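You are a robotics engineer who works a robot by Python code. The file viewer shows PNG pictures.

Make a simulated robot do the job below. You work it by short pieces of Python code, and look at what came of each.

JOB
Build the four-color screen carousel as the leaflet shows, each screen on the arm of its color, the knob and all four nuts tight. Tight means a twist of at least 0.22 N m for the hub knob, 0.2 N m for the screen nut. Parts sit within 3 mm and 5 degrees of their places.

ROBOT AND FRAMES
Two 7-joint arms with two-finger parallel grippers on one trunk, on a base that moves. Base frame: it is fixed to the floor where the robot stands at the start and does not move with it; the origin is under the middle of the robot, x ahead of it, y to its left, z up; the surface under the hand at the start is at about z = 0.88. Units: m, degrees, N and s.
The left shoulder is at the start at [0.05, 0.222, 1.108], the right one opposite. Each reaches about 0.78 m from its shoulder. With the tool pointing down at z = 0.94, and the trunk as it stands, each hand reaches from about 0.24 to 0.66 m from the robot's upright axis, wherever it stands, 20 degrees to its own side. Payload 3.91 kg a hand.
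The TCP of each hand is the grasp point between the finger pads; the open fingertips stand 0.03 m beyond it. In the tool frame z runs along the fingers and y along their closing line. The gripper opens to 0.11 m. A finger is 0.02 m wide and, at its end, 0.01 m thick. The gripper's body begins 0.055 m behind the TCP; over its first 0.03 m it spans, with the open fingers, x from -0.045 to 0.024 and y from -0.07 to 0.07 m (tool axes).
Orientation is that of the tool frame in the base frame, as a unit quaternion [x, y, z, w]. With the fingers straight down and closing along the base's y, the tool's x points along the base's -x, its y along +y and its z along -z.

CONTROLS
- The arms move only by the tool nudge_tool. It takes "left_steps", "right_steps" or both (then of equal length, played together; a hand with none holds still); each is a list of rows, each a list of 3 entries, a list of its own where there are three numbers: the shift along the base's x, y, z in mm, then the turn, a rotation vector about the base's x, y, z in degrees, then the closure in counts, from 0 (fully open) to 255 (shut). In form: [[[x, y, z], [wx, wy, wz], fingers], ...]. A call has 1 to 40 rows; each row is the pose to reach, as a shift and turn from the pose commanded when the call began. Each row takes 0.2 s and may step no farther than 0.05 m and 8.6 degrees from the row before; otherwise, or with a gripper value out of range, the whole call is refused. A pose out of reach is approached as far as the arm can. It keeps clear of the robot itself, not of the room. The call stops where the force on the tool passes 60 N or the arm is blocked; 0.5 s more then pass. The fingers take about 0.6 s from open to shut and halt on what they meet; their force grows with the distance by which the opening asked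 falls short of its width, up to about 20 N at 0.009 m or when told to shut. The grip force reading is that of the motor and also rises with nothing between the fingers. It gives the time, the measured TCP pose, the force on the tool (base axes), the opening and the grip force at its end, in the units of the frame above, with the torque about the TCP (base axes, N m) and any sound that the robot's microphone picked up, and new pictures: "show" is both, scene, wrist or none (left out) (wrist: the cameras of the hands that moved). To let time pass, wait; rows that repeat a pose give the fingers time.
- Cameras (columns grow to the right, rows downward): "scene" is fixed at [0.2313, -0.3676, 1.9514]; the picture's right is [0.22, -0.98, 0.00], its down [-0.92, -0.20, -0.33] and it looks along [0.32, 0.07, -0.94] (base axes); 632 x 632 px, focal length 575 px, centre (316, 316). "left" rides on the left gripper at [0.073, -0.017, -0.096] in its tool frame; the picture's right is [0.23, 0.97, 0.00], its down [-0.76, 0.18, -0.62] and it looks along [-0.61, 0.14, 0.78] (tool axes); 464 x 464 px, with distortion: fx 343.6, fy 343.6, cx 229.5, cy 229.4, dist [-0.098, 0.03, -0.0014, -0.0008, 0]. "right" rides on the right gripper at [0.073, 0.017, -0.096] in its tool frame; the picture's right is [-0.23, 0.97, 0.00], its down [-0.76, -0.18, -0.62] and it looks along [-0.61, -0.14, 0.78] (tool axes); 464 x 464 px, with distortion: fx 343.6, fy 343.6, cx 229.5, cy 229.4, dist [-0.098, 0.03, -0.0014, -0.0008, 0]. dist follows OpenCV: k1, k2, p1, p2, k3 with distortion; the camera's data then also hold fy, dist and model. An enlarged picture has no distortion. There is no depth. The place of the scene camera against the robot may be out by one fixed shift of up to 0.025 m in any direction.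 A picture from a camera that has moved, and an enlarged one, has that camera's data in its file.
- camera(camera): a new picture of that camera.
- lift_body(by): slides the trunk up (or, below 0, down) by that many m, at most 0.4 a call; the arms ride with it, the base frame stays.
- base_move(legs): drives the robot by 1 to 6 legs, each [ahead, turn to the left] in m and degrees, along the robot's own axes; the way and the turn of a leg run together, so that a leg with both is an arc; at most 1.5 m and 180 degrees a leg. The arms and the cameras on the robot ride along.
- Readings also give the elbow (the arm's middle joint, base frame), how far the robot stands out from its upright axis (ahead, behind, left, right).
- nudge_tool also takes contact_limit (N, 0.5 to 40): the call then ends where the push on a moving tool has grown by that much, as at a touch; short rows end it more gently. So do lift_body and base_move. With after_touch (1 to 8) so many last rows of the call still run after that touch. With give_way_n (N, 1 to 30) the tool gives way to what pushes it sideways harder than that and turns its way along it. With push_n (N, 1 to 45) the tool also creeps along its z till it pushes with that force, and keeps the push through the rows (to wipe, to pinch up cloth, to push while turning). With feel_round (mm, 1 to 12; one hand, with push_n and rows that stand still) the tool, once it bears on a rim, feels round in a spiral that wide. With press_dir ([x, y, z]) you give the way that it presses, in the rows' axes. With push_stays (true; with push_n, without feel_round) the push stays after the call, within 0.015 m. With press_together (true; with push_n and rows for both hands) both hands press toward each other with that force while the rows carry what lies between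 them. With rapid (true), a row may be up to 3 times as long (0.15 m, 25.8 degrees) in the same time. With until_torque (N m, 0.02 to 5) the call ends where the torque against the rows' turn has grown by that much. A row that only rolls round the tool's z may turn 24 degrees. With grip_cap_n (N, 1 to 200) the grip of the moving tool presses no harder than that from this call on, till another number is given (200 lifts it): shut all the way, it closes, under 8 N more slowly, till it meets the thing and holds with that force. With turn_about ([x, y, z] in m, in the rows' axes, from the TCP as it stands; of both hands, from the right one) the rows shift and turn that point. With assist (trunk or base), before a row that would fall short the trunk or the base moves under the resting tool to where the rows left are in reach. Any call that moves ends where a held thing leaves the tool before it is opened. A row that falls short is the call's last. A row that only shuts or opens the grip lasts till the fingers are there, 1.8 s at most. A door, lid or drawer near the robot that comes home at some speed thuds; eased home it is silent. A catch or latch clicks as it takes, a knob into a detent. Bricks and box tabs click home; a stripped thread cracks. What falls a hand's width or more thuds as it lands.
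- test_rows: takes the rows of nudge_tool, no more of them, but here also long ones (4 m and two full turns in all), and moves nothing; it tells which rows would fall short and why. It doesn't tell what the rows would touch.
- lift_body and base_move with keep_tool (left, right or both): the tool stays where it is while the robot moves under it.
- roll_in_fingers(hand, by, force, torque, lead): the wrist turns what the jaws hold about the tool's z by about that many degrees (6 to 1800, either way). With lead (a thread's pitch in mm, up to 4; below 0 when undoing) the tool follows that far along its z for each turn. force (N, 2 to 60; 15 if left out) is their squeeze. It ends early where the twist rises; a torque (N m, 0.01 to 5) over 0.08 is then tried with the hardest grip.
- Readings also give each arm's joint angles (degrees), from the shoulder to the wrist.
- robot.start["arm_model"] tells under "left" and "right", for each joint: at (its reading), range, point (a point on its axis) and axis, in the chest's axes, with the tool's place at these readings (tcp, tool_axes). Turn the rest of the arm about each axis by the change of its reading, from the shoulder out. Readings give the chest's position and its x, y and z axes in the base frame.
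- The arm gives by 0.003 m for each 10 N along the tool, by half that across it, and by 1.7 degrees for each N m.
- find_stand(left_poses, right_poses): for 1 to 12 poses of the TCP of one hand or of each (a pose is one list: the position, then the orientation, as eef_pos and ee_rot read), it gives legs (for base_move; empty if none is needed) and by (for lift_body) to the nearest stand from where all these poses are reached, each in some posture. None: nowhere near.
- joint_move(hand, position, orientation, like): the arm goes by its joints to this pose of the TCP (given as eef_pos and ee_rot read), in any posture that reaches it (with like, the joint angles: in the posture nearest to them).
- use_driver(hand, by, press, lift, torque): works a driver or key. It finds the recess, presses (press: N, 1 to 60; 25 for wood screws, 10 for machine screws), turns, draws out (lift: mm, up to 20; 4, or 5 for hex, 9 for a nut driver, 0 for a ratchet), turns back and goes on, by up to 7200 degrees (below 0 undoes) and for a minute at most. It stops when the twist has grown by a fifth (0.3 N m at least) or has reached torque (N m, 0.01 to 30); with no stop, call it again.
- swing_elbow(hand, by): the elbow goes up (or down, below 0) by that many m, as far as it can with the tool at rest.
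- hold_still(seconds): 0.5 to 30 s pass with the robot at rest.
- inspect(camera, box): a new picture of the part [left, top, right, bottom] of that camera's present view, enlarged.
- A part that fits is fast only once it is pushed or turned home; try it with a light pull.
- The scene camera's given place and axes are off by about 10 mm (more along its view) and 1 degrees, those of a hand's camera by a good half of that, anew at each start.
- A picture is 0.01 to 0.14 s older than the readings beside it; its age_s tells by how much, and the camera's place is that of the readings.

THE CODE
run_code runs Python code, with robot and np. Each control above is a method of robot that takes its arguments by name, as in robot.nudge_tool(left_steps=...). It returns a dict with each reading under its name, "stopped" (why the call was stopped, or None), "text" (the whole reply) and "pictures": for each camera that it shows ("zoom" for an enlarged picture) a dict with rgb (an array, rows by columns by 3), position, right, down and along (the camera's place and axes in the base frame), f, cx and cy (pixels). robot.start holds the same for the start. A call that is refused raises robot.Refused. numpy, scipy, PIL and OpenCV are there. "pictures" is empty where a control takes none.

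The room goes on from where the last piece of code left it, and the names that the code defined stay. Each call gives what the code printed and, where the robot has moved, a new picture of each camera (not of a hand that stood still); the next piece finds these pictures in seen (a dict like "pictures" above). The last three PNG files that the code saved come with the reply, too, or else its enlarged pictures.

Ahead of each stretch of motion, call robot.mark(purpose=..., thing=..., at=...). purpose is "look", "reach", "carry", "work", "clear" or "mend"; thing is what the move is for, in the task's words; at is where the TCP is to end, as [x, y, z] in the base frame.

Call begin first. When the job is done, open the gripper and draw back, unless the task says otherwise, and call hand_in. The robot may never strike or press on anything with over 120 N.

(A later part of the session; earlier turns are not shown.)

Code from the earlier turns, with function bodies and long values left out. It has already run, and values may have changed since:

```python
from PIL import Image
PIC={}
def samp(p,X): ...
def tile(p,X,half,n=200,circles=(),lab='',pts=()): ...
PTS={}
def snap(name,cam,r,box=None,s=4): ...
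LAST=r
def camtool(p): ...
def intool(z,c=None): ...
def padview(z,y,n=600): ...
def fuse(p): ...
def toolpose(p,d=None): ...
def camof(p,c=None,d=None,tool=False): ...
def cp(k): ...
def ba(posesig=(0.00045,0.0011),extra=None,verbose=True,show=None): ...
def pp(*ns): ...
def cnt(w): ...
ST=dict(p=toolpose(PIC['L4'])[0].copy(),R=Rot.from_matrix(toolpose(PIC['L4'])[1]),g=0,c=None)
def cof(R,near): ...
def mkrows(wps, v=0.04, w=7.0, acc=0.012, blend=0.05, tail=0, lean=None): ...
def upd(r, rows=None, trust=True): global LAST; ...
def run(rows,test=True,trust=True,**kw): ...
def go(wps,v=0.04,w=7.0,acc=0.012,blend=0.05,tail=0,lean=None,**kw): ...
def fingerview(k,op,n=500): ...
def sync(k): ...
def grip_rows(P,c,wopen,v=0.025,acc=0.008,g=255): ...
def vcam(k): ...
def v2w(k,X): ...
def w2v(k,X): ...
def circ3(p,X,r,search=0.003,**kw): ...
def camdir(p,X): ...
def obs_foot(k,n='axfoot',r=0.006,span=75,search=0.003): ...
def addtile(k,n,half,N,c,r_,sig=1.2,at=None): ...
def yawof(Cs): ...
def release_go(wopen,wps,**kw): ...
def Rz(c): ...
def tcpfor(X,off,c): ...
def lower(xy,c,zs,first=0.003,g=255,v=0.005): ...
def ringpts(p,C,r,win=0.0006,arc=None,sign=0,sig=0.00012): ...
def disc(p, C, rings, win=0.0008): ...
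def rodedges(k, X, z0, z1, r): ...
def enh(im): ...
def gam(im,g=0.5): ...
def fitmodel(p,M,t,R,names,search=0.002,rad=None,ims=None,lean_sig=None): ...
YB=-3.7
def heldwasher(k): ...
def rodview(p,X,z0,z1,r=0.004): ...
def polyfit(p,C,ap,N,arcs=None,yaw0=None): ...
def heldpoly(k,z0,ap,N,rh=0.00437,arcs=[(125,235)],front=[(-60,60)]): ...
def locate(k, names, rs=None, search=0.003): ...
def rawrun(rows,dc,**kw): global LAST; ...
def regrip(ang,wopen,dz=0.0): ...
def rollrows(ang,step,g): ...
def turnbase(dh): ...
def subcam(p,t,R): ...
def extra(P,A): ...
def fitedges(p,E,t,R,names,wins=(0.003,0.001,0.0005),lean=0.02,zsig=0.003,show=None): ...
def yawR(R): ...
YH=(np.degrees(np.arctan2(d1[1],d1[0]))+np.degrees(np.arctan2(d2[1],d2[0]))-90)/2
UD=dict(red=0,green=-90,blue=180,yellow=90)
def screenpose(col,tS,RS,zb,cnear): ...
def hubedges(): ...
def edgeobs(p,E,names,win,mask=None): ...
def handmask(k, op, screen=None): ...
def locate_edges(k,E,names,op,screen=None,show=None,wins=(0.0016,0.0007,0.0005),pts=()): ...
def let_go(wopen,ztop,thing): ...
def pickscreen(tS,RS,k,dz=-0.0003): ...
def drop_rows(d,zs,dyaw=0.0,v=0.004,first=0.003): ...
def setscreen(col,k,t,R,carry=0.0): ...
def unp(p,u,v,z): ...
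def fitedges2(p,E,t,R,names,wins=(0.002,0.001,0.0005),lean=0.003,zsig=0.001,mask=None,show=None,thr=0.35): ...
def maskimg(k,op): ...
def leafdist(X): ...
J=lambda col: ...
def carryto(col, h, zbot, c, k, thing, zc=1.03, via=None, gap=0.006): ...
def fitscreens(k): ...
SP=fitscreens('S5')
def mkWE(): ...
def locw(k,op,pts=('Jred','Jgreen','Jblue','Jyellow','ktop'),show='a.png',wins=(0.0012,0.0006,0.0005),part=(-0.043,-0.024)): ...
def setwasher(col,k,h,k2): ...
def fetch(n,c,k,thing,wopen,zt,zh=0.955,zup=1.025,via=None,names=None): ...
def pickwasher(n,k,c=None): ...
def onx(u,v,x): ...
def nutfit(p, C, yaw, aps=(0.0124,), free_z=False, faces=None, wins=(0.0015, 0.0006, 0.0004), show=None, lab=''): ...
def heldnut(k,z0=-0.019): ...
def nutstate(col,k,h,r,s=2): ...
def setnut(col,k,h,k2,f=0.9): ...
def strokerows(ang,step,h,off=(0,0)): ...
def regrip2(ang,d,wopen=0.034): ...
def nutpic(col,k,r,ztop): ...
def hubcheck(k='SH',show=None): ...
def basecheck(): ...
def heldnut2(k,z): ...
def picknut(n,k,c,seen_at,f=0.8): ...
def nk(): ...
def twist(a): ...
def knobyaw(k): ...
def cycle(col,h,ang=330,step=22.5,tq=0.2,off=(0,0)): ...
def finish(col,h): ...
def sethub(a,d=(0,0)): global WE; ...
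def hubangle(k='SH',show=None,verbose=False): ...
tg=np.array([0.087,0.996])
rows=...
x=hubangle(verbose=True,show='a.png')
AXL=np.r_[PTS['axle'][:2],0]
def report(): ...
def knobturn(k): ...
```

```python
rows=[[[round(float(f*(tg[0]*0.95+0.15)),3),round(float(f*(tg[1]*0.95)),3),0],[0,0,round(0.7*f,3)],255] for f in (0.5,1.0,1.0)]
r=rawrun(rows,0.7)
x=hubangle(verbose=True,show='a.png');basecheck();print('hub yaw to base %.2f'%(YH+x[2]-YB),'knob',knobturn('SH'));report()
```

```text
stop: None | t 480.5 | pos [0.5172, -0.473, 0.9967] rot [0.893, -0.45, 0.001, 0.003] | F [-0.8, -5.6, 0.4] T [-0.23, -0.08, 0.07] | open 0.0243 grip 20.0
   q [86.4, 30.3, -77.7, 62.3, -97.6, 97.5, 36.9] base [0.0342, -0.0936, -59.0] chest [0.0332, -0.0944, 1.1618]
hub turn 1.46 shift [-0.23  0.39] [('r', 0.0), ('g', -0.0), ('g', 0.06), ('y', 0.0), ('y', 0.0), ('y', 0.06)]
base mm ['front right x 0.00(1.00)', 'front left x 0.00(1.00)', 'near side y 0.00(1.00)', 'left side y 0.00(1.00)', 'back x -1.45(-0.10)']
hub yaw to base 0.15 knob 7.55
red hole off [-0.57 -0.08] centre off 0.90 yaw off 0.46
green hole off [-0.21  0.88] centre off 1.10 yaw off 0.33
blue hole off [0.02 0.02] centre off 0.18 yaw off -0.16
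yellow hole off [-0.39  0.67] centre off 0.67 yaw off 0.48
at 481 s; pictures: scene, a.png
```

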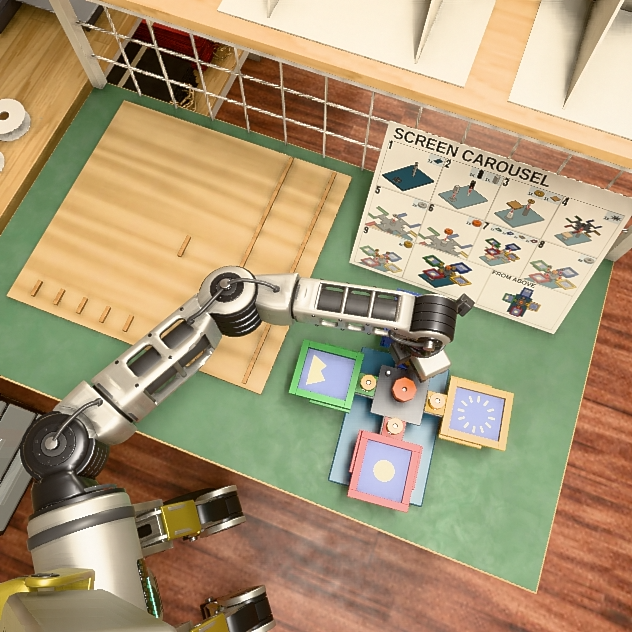

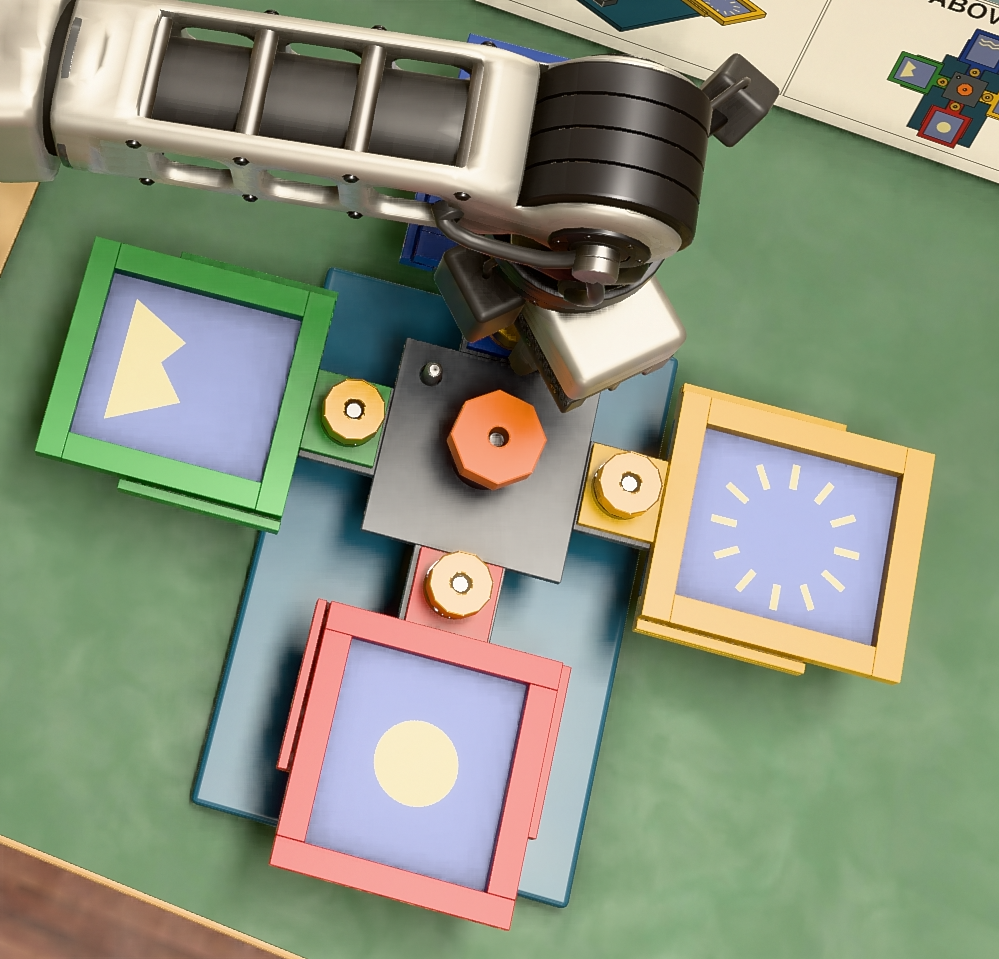

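```python
r=let_go(0.036,1.034,'brass nut')
K=PTS['ktop'];g=cnt(0.050);ck=27.6+2.65-90
robot.mark(purpose='reach',thing='hub knob',at=[float(K[0]),float(K[1]),1.015])
p=ST['p']
r=go([(((p[0]+K[0])/2,(p[1]+K[1])/2,1.046),(ST['c']+ck)/2,g),((K[0],K[1],1.036),ck,g)],v=0.025,acc=0.009,blend=0.03)
k=nk();snap(k,'left',r,[0,0,464,330],s=3);fuse(PIC[k]);locate(k,['ktop']);sync(k);Image.fromarray(PIC[k]['rgb']).save('b.png')
print('off knob',np.round((ST['p']-K)*1000,2),polyfit(cp(k),K,0.0186,8))
x=hubangle(verbose=True,show='a.png');print('hub yaw to base %.2f'%(YH+x[2]-YB),'knob',knobturn('SH'))
```

```text
reading-expected mm [0.8 2.7 0. ] deg [0.26 0.25 0.15]
stop: None | t 482.5 | pos [0.518, -0.4703, 1.034] rot [0.894, -0.449, -0.003, -0.001] | F [0.3, -1.1, -0.4] T [0.02, -0.01, 0.02] | open 0.0354 grip 0.0
   q [90.2, 29.4, -76.8, 60.6, -96.2, 101.9, 36.6] base [0.0342, -0.0936, -59.0] chest [0.0333, -0.0938, 1.1618]
    ["left joints allow a turn about the tool's z of: [200.0, -130.0]", 'stops so far: 1']
rows 5
   reading-expected mm [ 0.6  2.7 -0.1] deg [ 0.36 -0.07  0.42]
stop: None | t 483.8 | pos [0.4588, -0.4673, 1.0359] rot [0.869, -0.495, -0.001, -0.003] | F [-0.2, -0.7, 0.1] T [-0.02, 0.0, 0.01] | open 0.0503 grip 0.1
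   q [89.3, 29.4, -76.3, 72.6, -94.7, 102.9, 42.6] base [0.0342, -0.0936, -59.0] chest [0.0333, -0.0937, 1.1618]
    ["left joints allow a turn about the tool's z of: [210.0, -130.0]", 'stops so far: 1']
locate ['ktop'] res px 0.1 d [ 0.26 -0.34 -0.23] [-0. -0.  0.]
sync mm [-0.1   2.55 -0.58] tilt deg [0.08 0.32]
off knob [ 0.05  3.23 40.39] (np.float64(30.398234045260146), np.float64(0.01847825223571644), 0.7416666666666667)
hub turn 1.69 shift [-0.18  0.5 ] [('g', 0.04), ('g', 0.0), ('b', -0.11), ('y', 0.02), ('y', 0.02), ('y', 0.12)]
hub yaw to base 0.38 knob 1.29
at 484 s; pictures: scene, left, b.png, a.png
```

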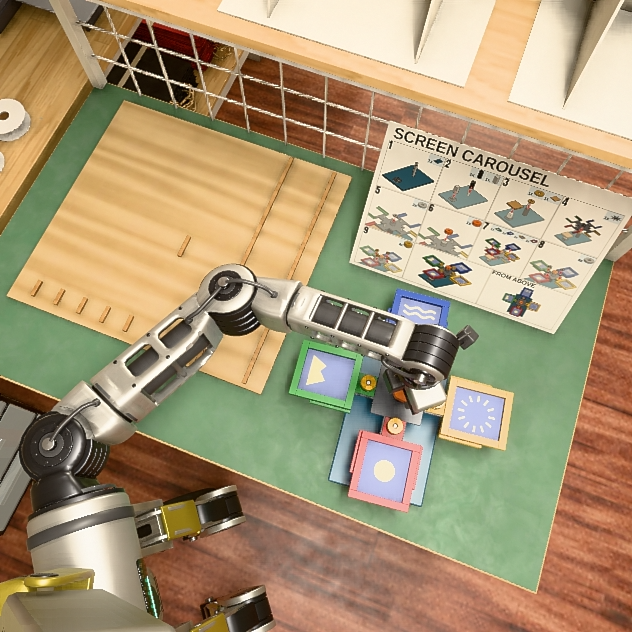

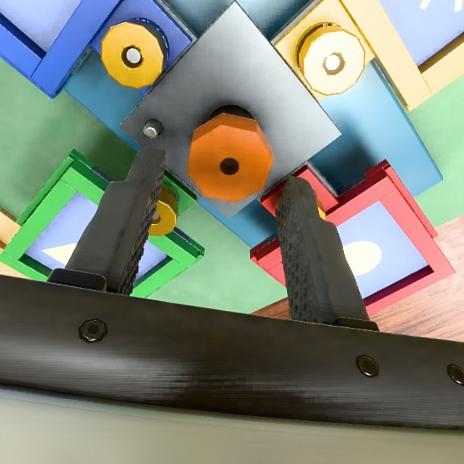

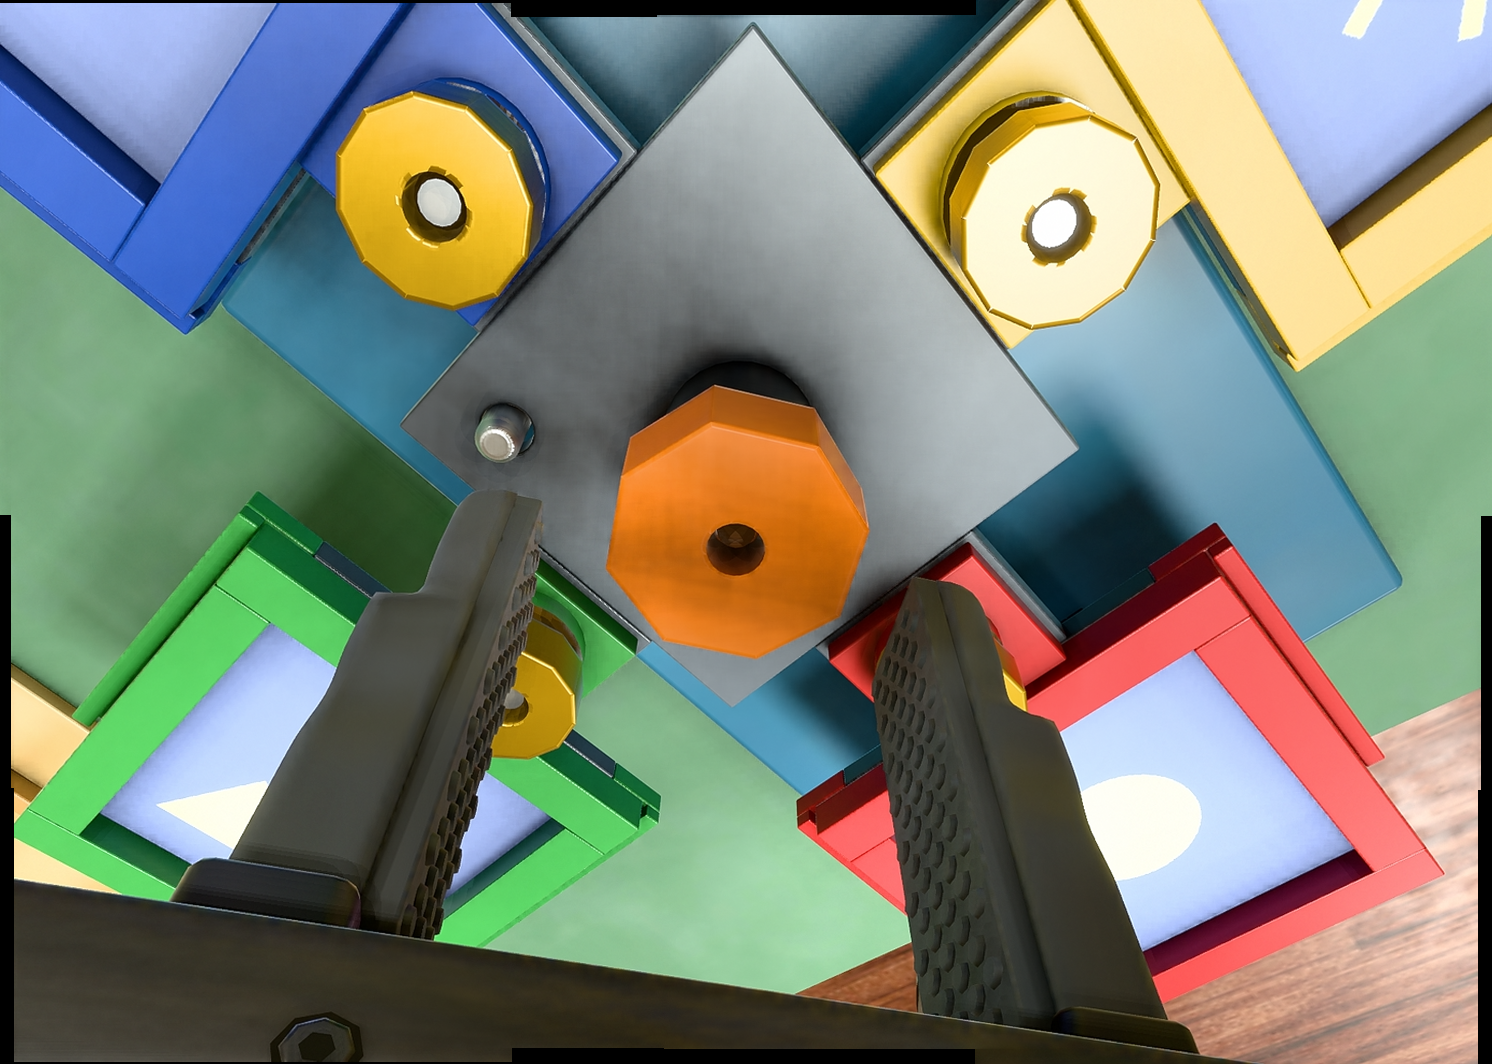

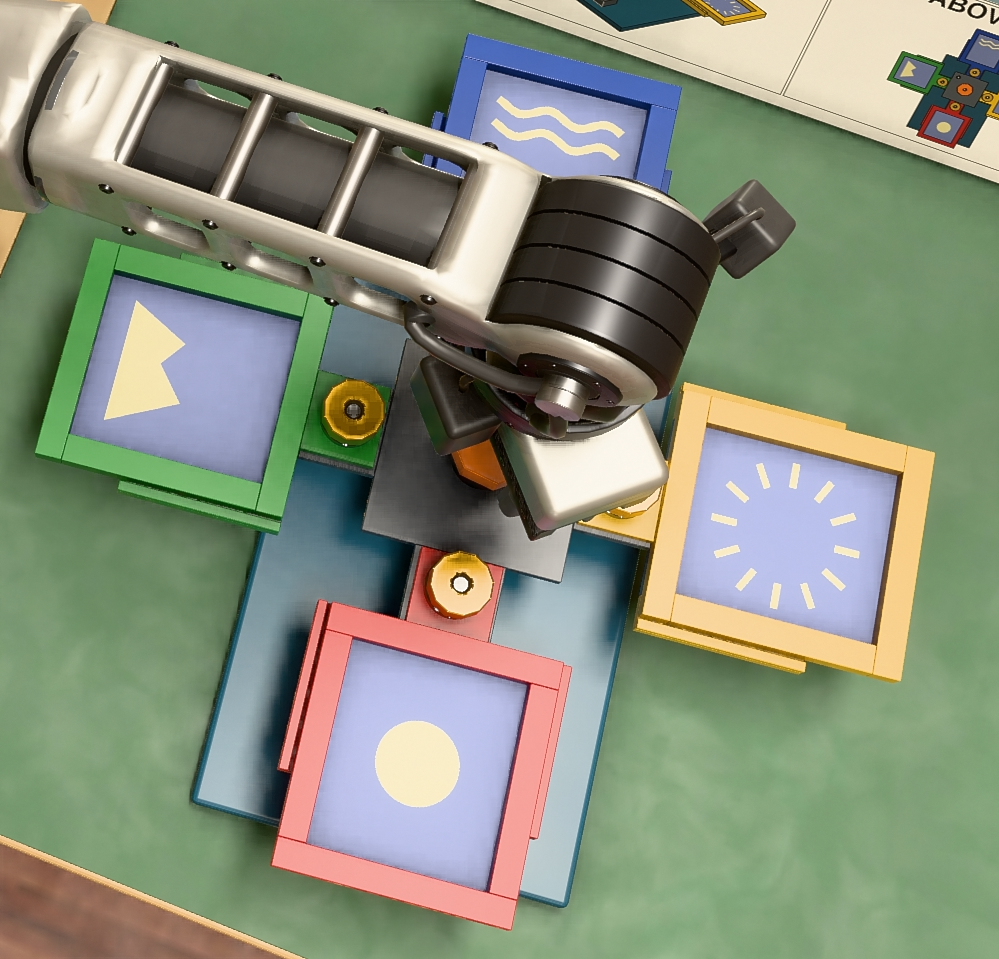

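```python
r=run(grip_rows([K[0],K[1]+0.0003,1.015],-59.6,0.050,v=0.010,acc=0.005))
k=nk();snap(k,'left',r,[0,0,464,330],s=3);fuse(PIC[k]);locate(k,['ktop']);sync(k);Image.fromarray(PIC[k]['rgb']).save('b.png')
print('off knob',np.round((ST['p']-K)*1000,2),polyfit(cp(k),K,0.0186,8,[(ST['c']+130,ST['c']+230)]),ST['c'])
x=hubangle();print('hub yaw to base %.2f'%(YH+x[2]-YB))
```

```text
reading-expected mm [ 1.1 -1.5  1.1] deg [ 0.41  0.03 -0.3 ]
stop: None | t 485.4 | pos [0.4593, -0.4712, 1.0161] rot [0.866, -0.499, -0.002, -0.003] | F [0.4, 0.0, -0.1] T [0.0, -0.02, 0.03] | open 0.0364 grip 19.4
   q [87.5, 29.1, -77.1, 72.2, -95.7, 100.8, 41.8] base [0.0342, -0.0936, -59.0] chest [0.0333, -0.0938, 1.1618]
    ["left joints allow a turn about the tool's z of: [210.0, -130.0]", 'stops so far: 1']
locate ['ktop'] res px 0.1 d [ 0.37 -0.08 -0.19] [-0. -0. -0.]
sync mm [-0.02 -0.58  0.72] tilt deg [0.05 0.33]
off knob [ 0.26 -0.66 21.  ] (np.float64(30.30899494761234), np.float64(0.01855446440542327), 0.8656716417910447) -59.85481293946906
hub turn 1.74 shift [-0.37  0.45] 5
hub yaw to base 0.43
at 485 s; pictures: scene, left, b.png
```

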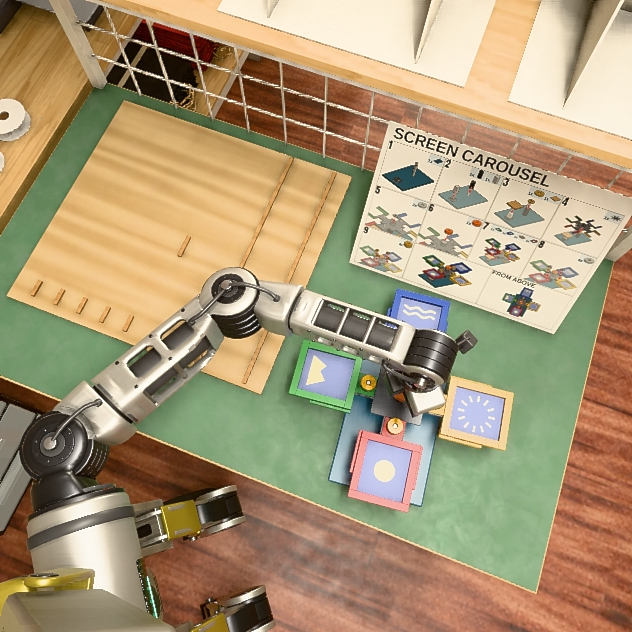

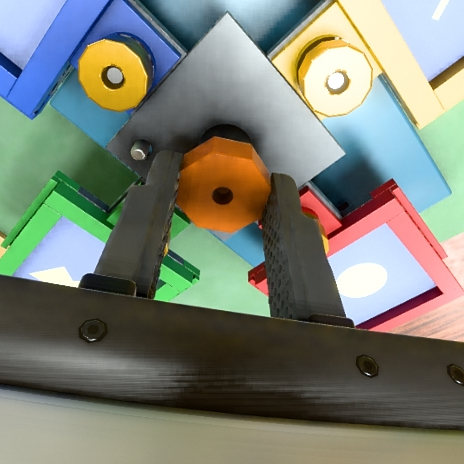

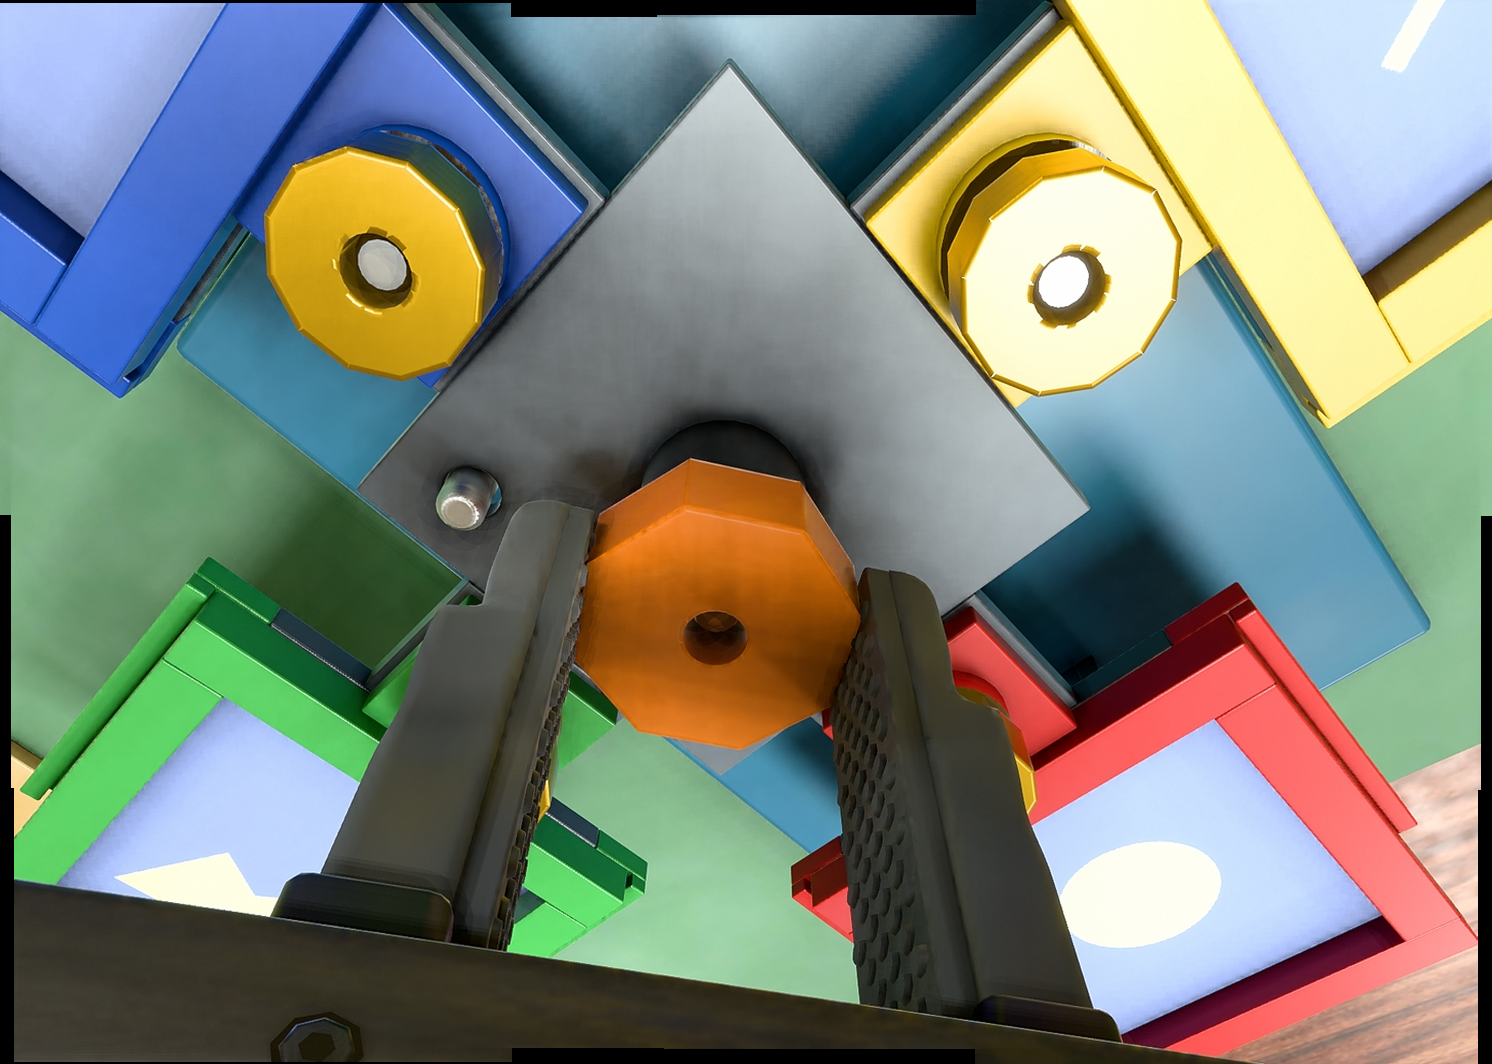

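```python
ST['fa']=LAST['left_joint angles'][6]-ST['c']
robot.mark(purpose='work',thing='hub knob',at=[float(K[0]),float(K[1]),1.016])
r=twist(1.8)
x=hubangle(verbose=True);print('hub yaw to base %.2f'%(YH+x[2]-YB))
k=nk();snap(k,'left',r,[0,0,464,330],s=3);fuse(PIC[k]);locate(k,['ktop']);Image.fromarray(PIC[k]['rgb']).save('b.png')
print(polyfit(cp(k),K,0.0186,8,[(ST['c']+130,ST['c']+230)]),ST['c'])
```

```text
stop: None | t 486.3 | pos [0.4593, -0.4712, 1.016] rot [0.86, -0.51, 0.0, -0.003] | F [0.8, -2.6, 1.7] T [0.04, -0.03, 0.17] | open 0.0364 grip 19.5
   q [87.5, 29.2, -77.1, 72.3, -95.7, 100.8, 40.5] base [0.0342, -0.0937, -59.0] chest [0.0333, -0.0941, 1.1618]
turned -1.48 Tz 0.17
hub turn 1.31 shift [-0.2   0.45] [('r', -0.04), ('r', 0.01), ('g', 0.05), ('g', 0.0), ('b', -0.06), ('b', -0.06), ('b', 0.09), ('y', 0.05), ('y', 0.05), ('y', 0.08)]
hub yaw to base -0.01
locate ['ktop'] res px 0.1 d [ 0.36 -0.4  -0.35] [-0. -0. -0.]
(np.float64(28.770596431807327), np.float64(0.01850176790094713), 0.746268656716418) -61.33740069113877
at 486 s; pictures: scene, b.png
```

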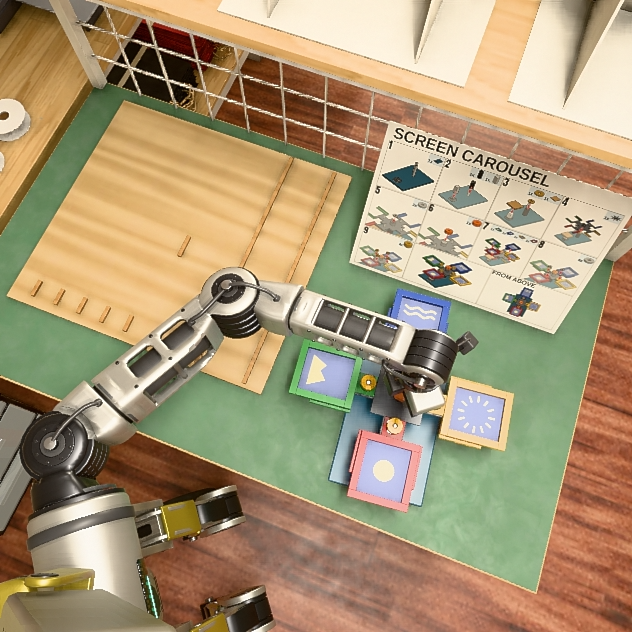

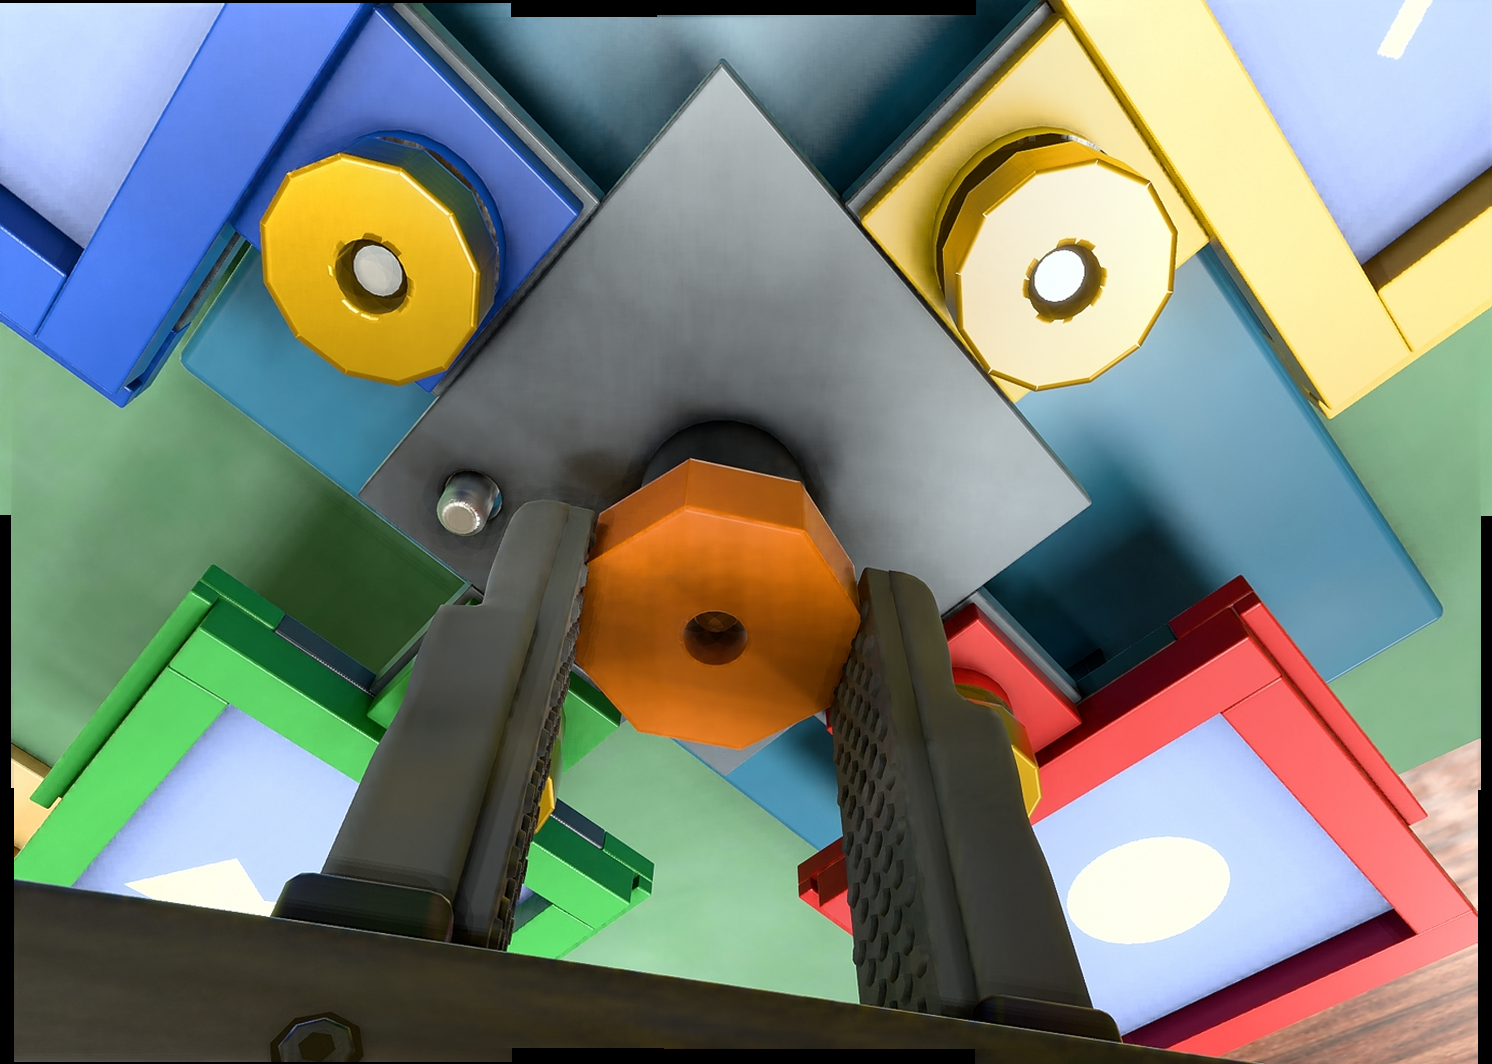

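```python
r=twist(2.5)
x=hubangle(verbose=True);print('hub yaw to base %.2f'%(YH+x[2]-YB))
k=nk();snap(k,'left',r,[0,0,464,330],s=3);fuse(PIC[k]);locate(k,['ktop']);Image.fromarray(PIC[k]['rgb']).save('b.png')
print(polyfit(cp(k),K,0.0186,8,[(ST['c']+130,ST['c']+230)]),ST['c'])
```

```text
stop: None | t 487.2 | pos [0.4593, -0.4712, 1.016] rot [0.85, -0.528, 0.0, -0.003] | F [-1.2, -0.7, -0.1] T [-0.03, 0.05, 0.25] | open 0.0364 grip 20.2
   q [87.5, 29.1, -77.1, 72.3, -95.7, 100.7, 38.0] base [0.0342, -0.0936, -59.0] chest [0.0333, -0.0938, 1.1618]
turned -2.36 Tz 0.25
hub turn 0.75 shift [-0.19  0.43] [('r', -0.05), ('r', -0.05), ('r', -0.03), ('g', 0.05), ('g', 0.03), ('b', -0.06), ('b', -0.01), ('b', 0.03), ('y', 0.04), ('y', 0.09), ('y', 0.01)]
hub yaw to base -0.56
locate ['ktop'] res px 0.1 d [-0.16  0.14  0.14] [0. 0. 0.]
(np.float64(26.483554215894106), np.float64(0.018396585171299107), 0.7910447761194029) -63.694693199395985
at 487 s; pictures: scene, b.png
```

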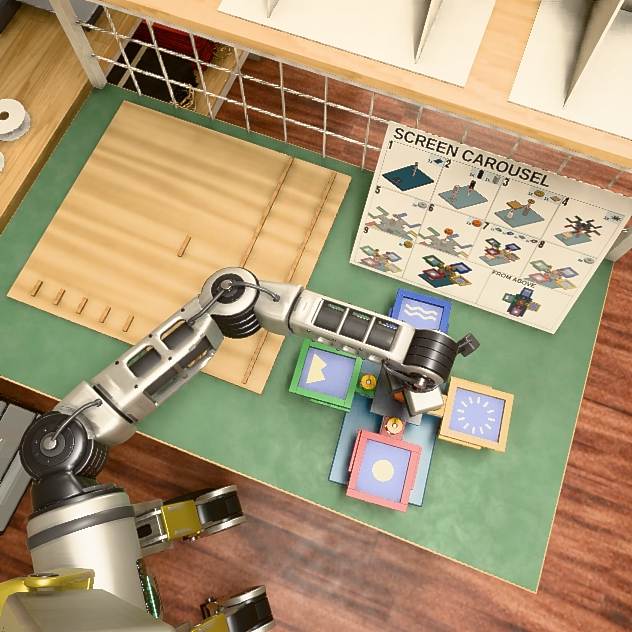

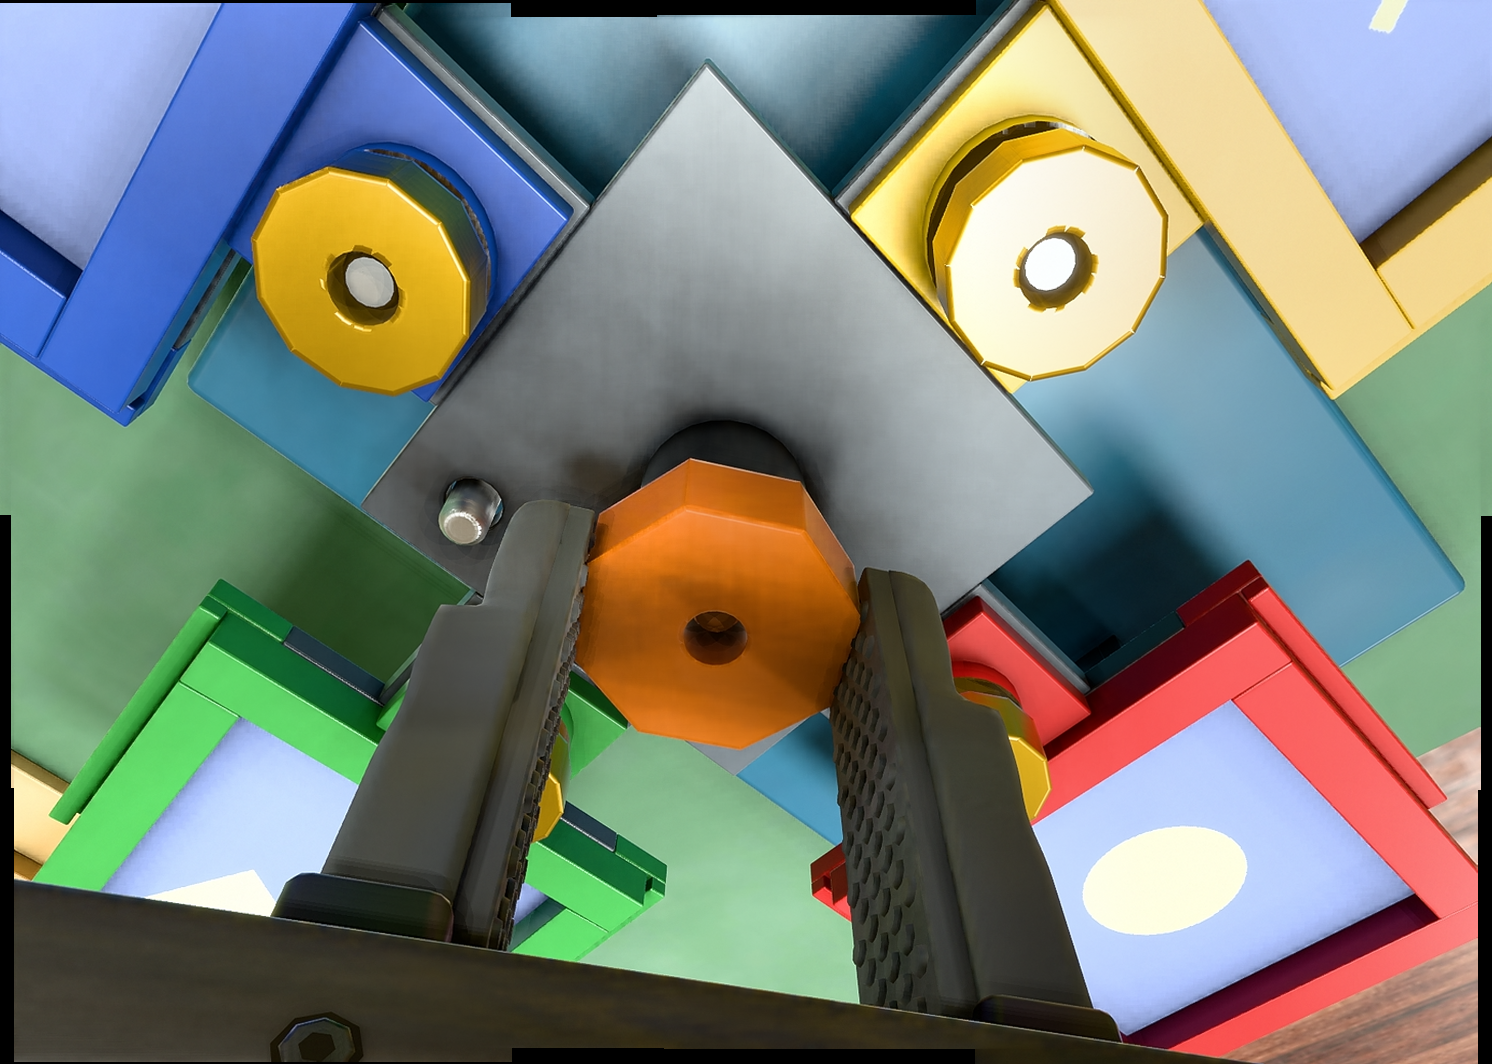

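```python
rows=[[[0,0,0],[0,0,-a],255] for a in (2,5,8,10.5,12,12,12)]
c0=ST['c'];r=rawrun(rows,-12);print('turned %.2f'%(ST['c']-c0))
x=hubangle(verbose=True);print('hub yaw to base %.2f'%(YH+x[2]-YB));basecheck()
k=nk();snap(k,'left',r,[0,0,464,330],s=3);fuse(PIC[k]);locate(k,['ktop']);Image.fromarray(PIC[k]['rgb']).save('b.png')
print(polyfit(cp(k),K,0.0186,8,[(ST['c']+130,ST['c']+230)]),ST['c'])
print(r['text'])
```

```text
stop: None | t 488.7 | pos [0.4592, -0.4712, 1.016] rot [0.79, -0.614, -0.001, -0.002] | F [1.3, -3.6, -0.6] T [0.04, 0.06, 0.23] | open 0.0364 grip 20.2
   q [87.7, 29.3, -77.4, 72.5, -95.5, 100.5, 26.2] base [0.0342, -0.0936, -59.0] chest [0.0334, -0.0942, 1.1618]
turned -12.01
hub turn -0.39 shift [-0.18  0.46] [('r', -0.03), ('r', -0.03), ('r', -0.02), ('g', 0.03), ('g', 0.01), ('b', -0.05), ('b', -0.0), ('b', 0.03), ('y', 0.04), ('y', 0.04), ('y', -0.0)]
hub yaw to base -1.71
base mm ['front right x -0.05(1.00)', 'front left x 0.00(1.00)', 'near side y 0.00(1.00)', 'left side y 0.00(1.00)', 'back x 1.35(0.47)']
locate ['ktop'] res px 0.2 d [ 0.44 -0.75 -0.55] [-0. -0. -0.]
(np.float64(14.516756646215018), np.float64(0.01848007952678338), 0.8208955223880597) -75.70956504006487
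clock: 488.7
left_eef_pos: [0.4592, -0.4712, 1.016]
left_ee_rot: [0.79, -0.614, -0.001, -0.002]
left_force: [1.3, -3.6, -0.6]
left_mean force: [0.6, -2.52, 0.18]
left_ft_torque: [0.04, 0.06, 0.23]
left_opening: 0.0364
left_grip_force: 20.2
left_joint angles: [87.7, 29.3, -77.4, 72.5, -95.5, 100.5, 26.2]
left_elbow: [0.4975, -0.1893, 1.152]
right_eef_pos: [-0.0671, -0.5486, 1.2655]
right_ee_rot: [0.495, 0.869, 0.0, -0.001]
right_force: [-0.7, -0.2, -0.4]
right_mean force: [0.07, -0.06, -0.3]
right_ft_torque: [0.01, -0.02, 0.02]
right_opening: 0.1102
right_grip_force: 0.1
right_joint angles: [-6.8, 132.8, 34.5, 95.4, -43.6, 104.4, -152.2]
right_elbow: [-0.2931, -0.3927, 1.3694]
left joints allow a turn about the tool's z of: [190.0, -150.0]
trunk travel left (down, up): [-0.404, 0.078]
robot x, y, heading: [0.0342, -0.0936, -59.0]
stands out: [0.642, 0.293, 0.42, 0.507]
chest position: [0.0334, -0.0942, 1.1618]
chest axes: [[0.5102, -0.86, -0.0004], [0.86, 0.5102, 0.0001], [0.0001, -0.0004, 1.0]]
stops so far: 1
at 489 s; pictures: scene, left, b.png
```

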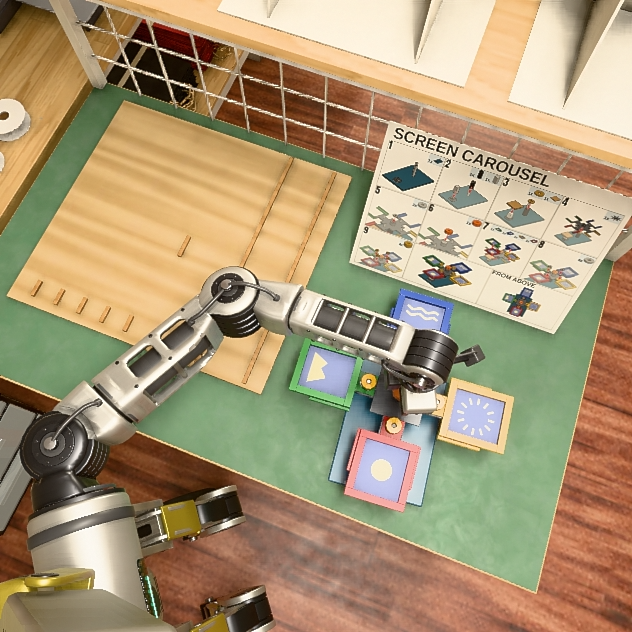

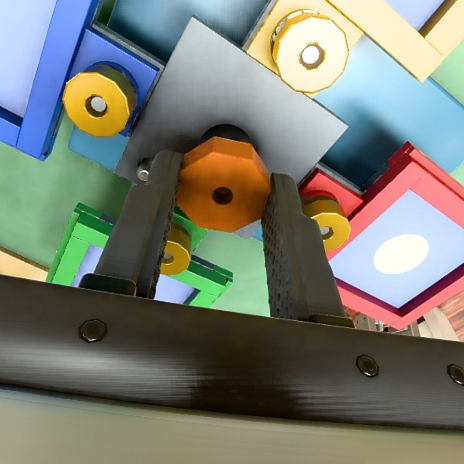

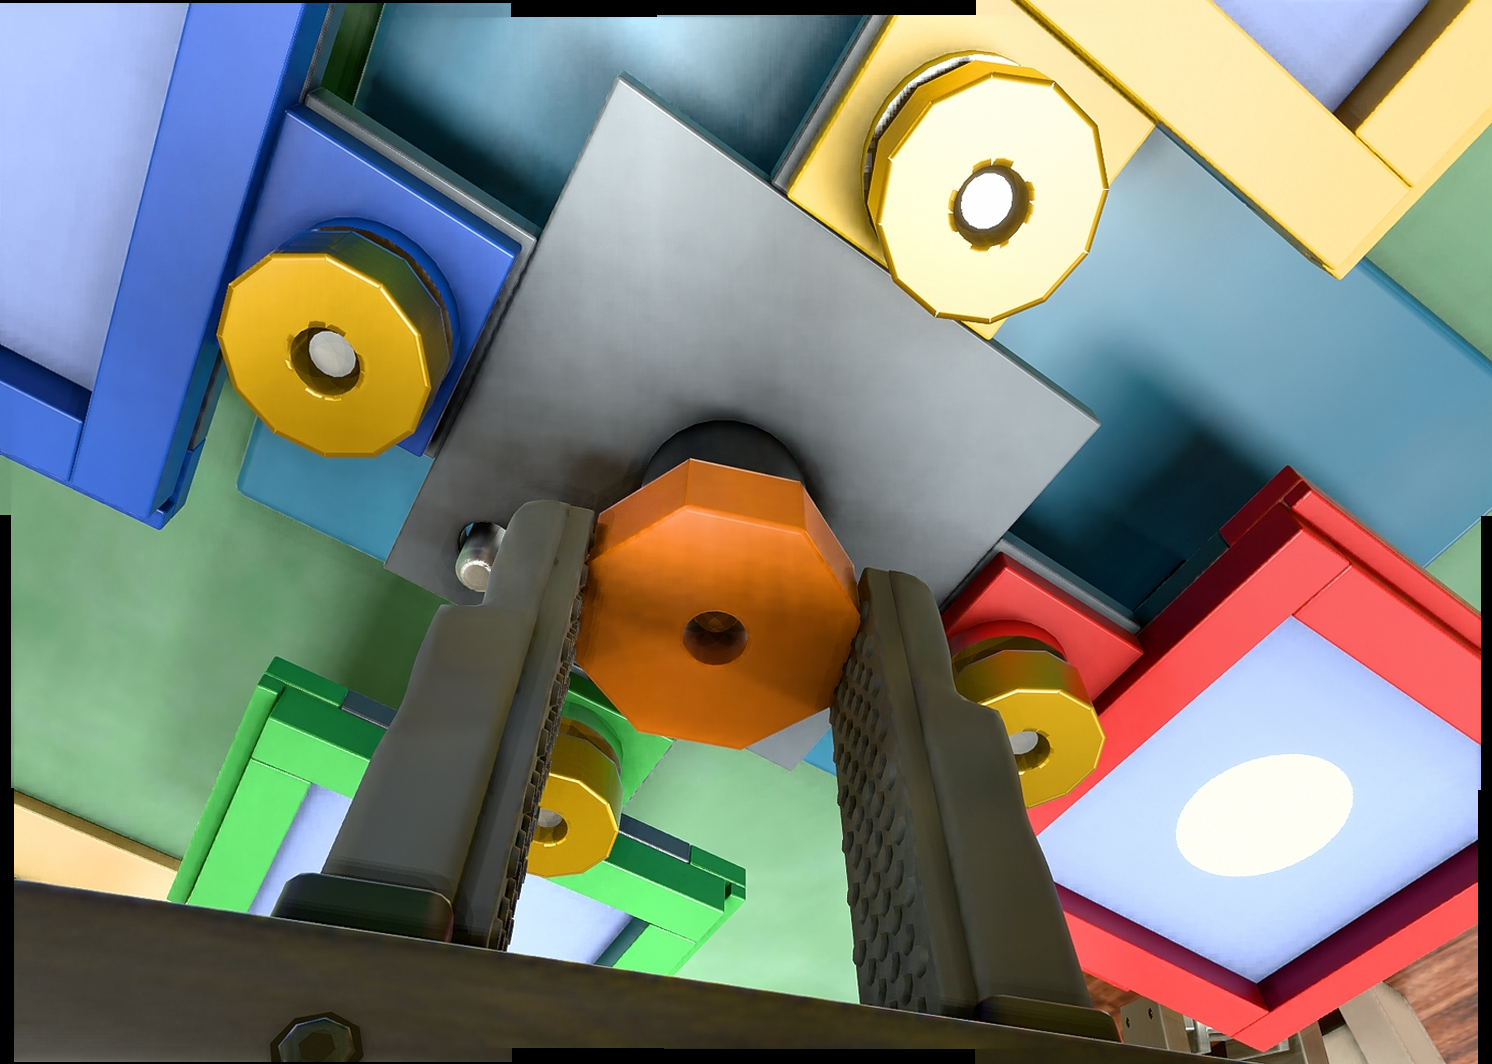

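```python
hK=w2v(k,K);print(np.round(hK*1000,2))
rows=strokerows(-45,6,hK,(0.1,-0.3));rows+=[rows[-1]]*2
c0=ST['c'];r=rawrun(rows,-45);print('turned %.2f'%(ST['c']-c0))
x=hubangle(verbose=True);print('hub yaw to base %.2f'%(YH+x[2]-YB));basecheck()
k=nk();snap(k,'left',r,[0,0,464,330],s=3);fuse(PIC[k]);locate(k,['ktop']);Image.fromarray(PIC[k]['rgb']).save('b.png')
print(polyfit(cp(k),K,0.0186,8,[(ST['c']+130,ST['c']+230)]),ST['c'])
```

```text
[ -0.36   0.08 -20.66]
stop: None | t 490.9 | pos [0.4589, -0.4709, 1.0159] rot [-0.5, 0.866, 0.0, 0.001] | F [0.4, -1.7, -0.7] T [-0.03, -0.02, 0.71] | open 0.0365 grip 19.7
   q [88.2, 29.6, -78.3, 72.9, -94.9, 99.8, -17.9] base [0.0342, -0.0936, -59.0] chest [0.0334, -0.0942, 1.1618]
turned -44.29
hub turn -1.15 shift [-0.16  0.56] [('r', -0.06), ('r', -0.06), ('r', -0.01), ('g', 0.09), ('g', 0.06), ('b', -0.07), ('b', 0.02), ('y', 0.03), ('y', 0.08), ('y', 0.01)]
hub yaw to base -2.46
base mm ['front right x -0.05(1.00)', 'front left x 0.00(0.99)', 'near side y 0.00(1.00)', 'left side y 0.00(1.00)', 'back x 2.45(0.54)']
locate ['ktop'] res px 0.0 d [0.06 0.14 0.1 ] [ 0. -0.  0.]
(np.float64(16.650608591805806), np.float64(0.018464851973523228), 0.8955223880597015) -119.9984948158087
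at 491 s; pictures: scene, left, b.png
```

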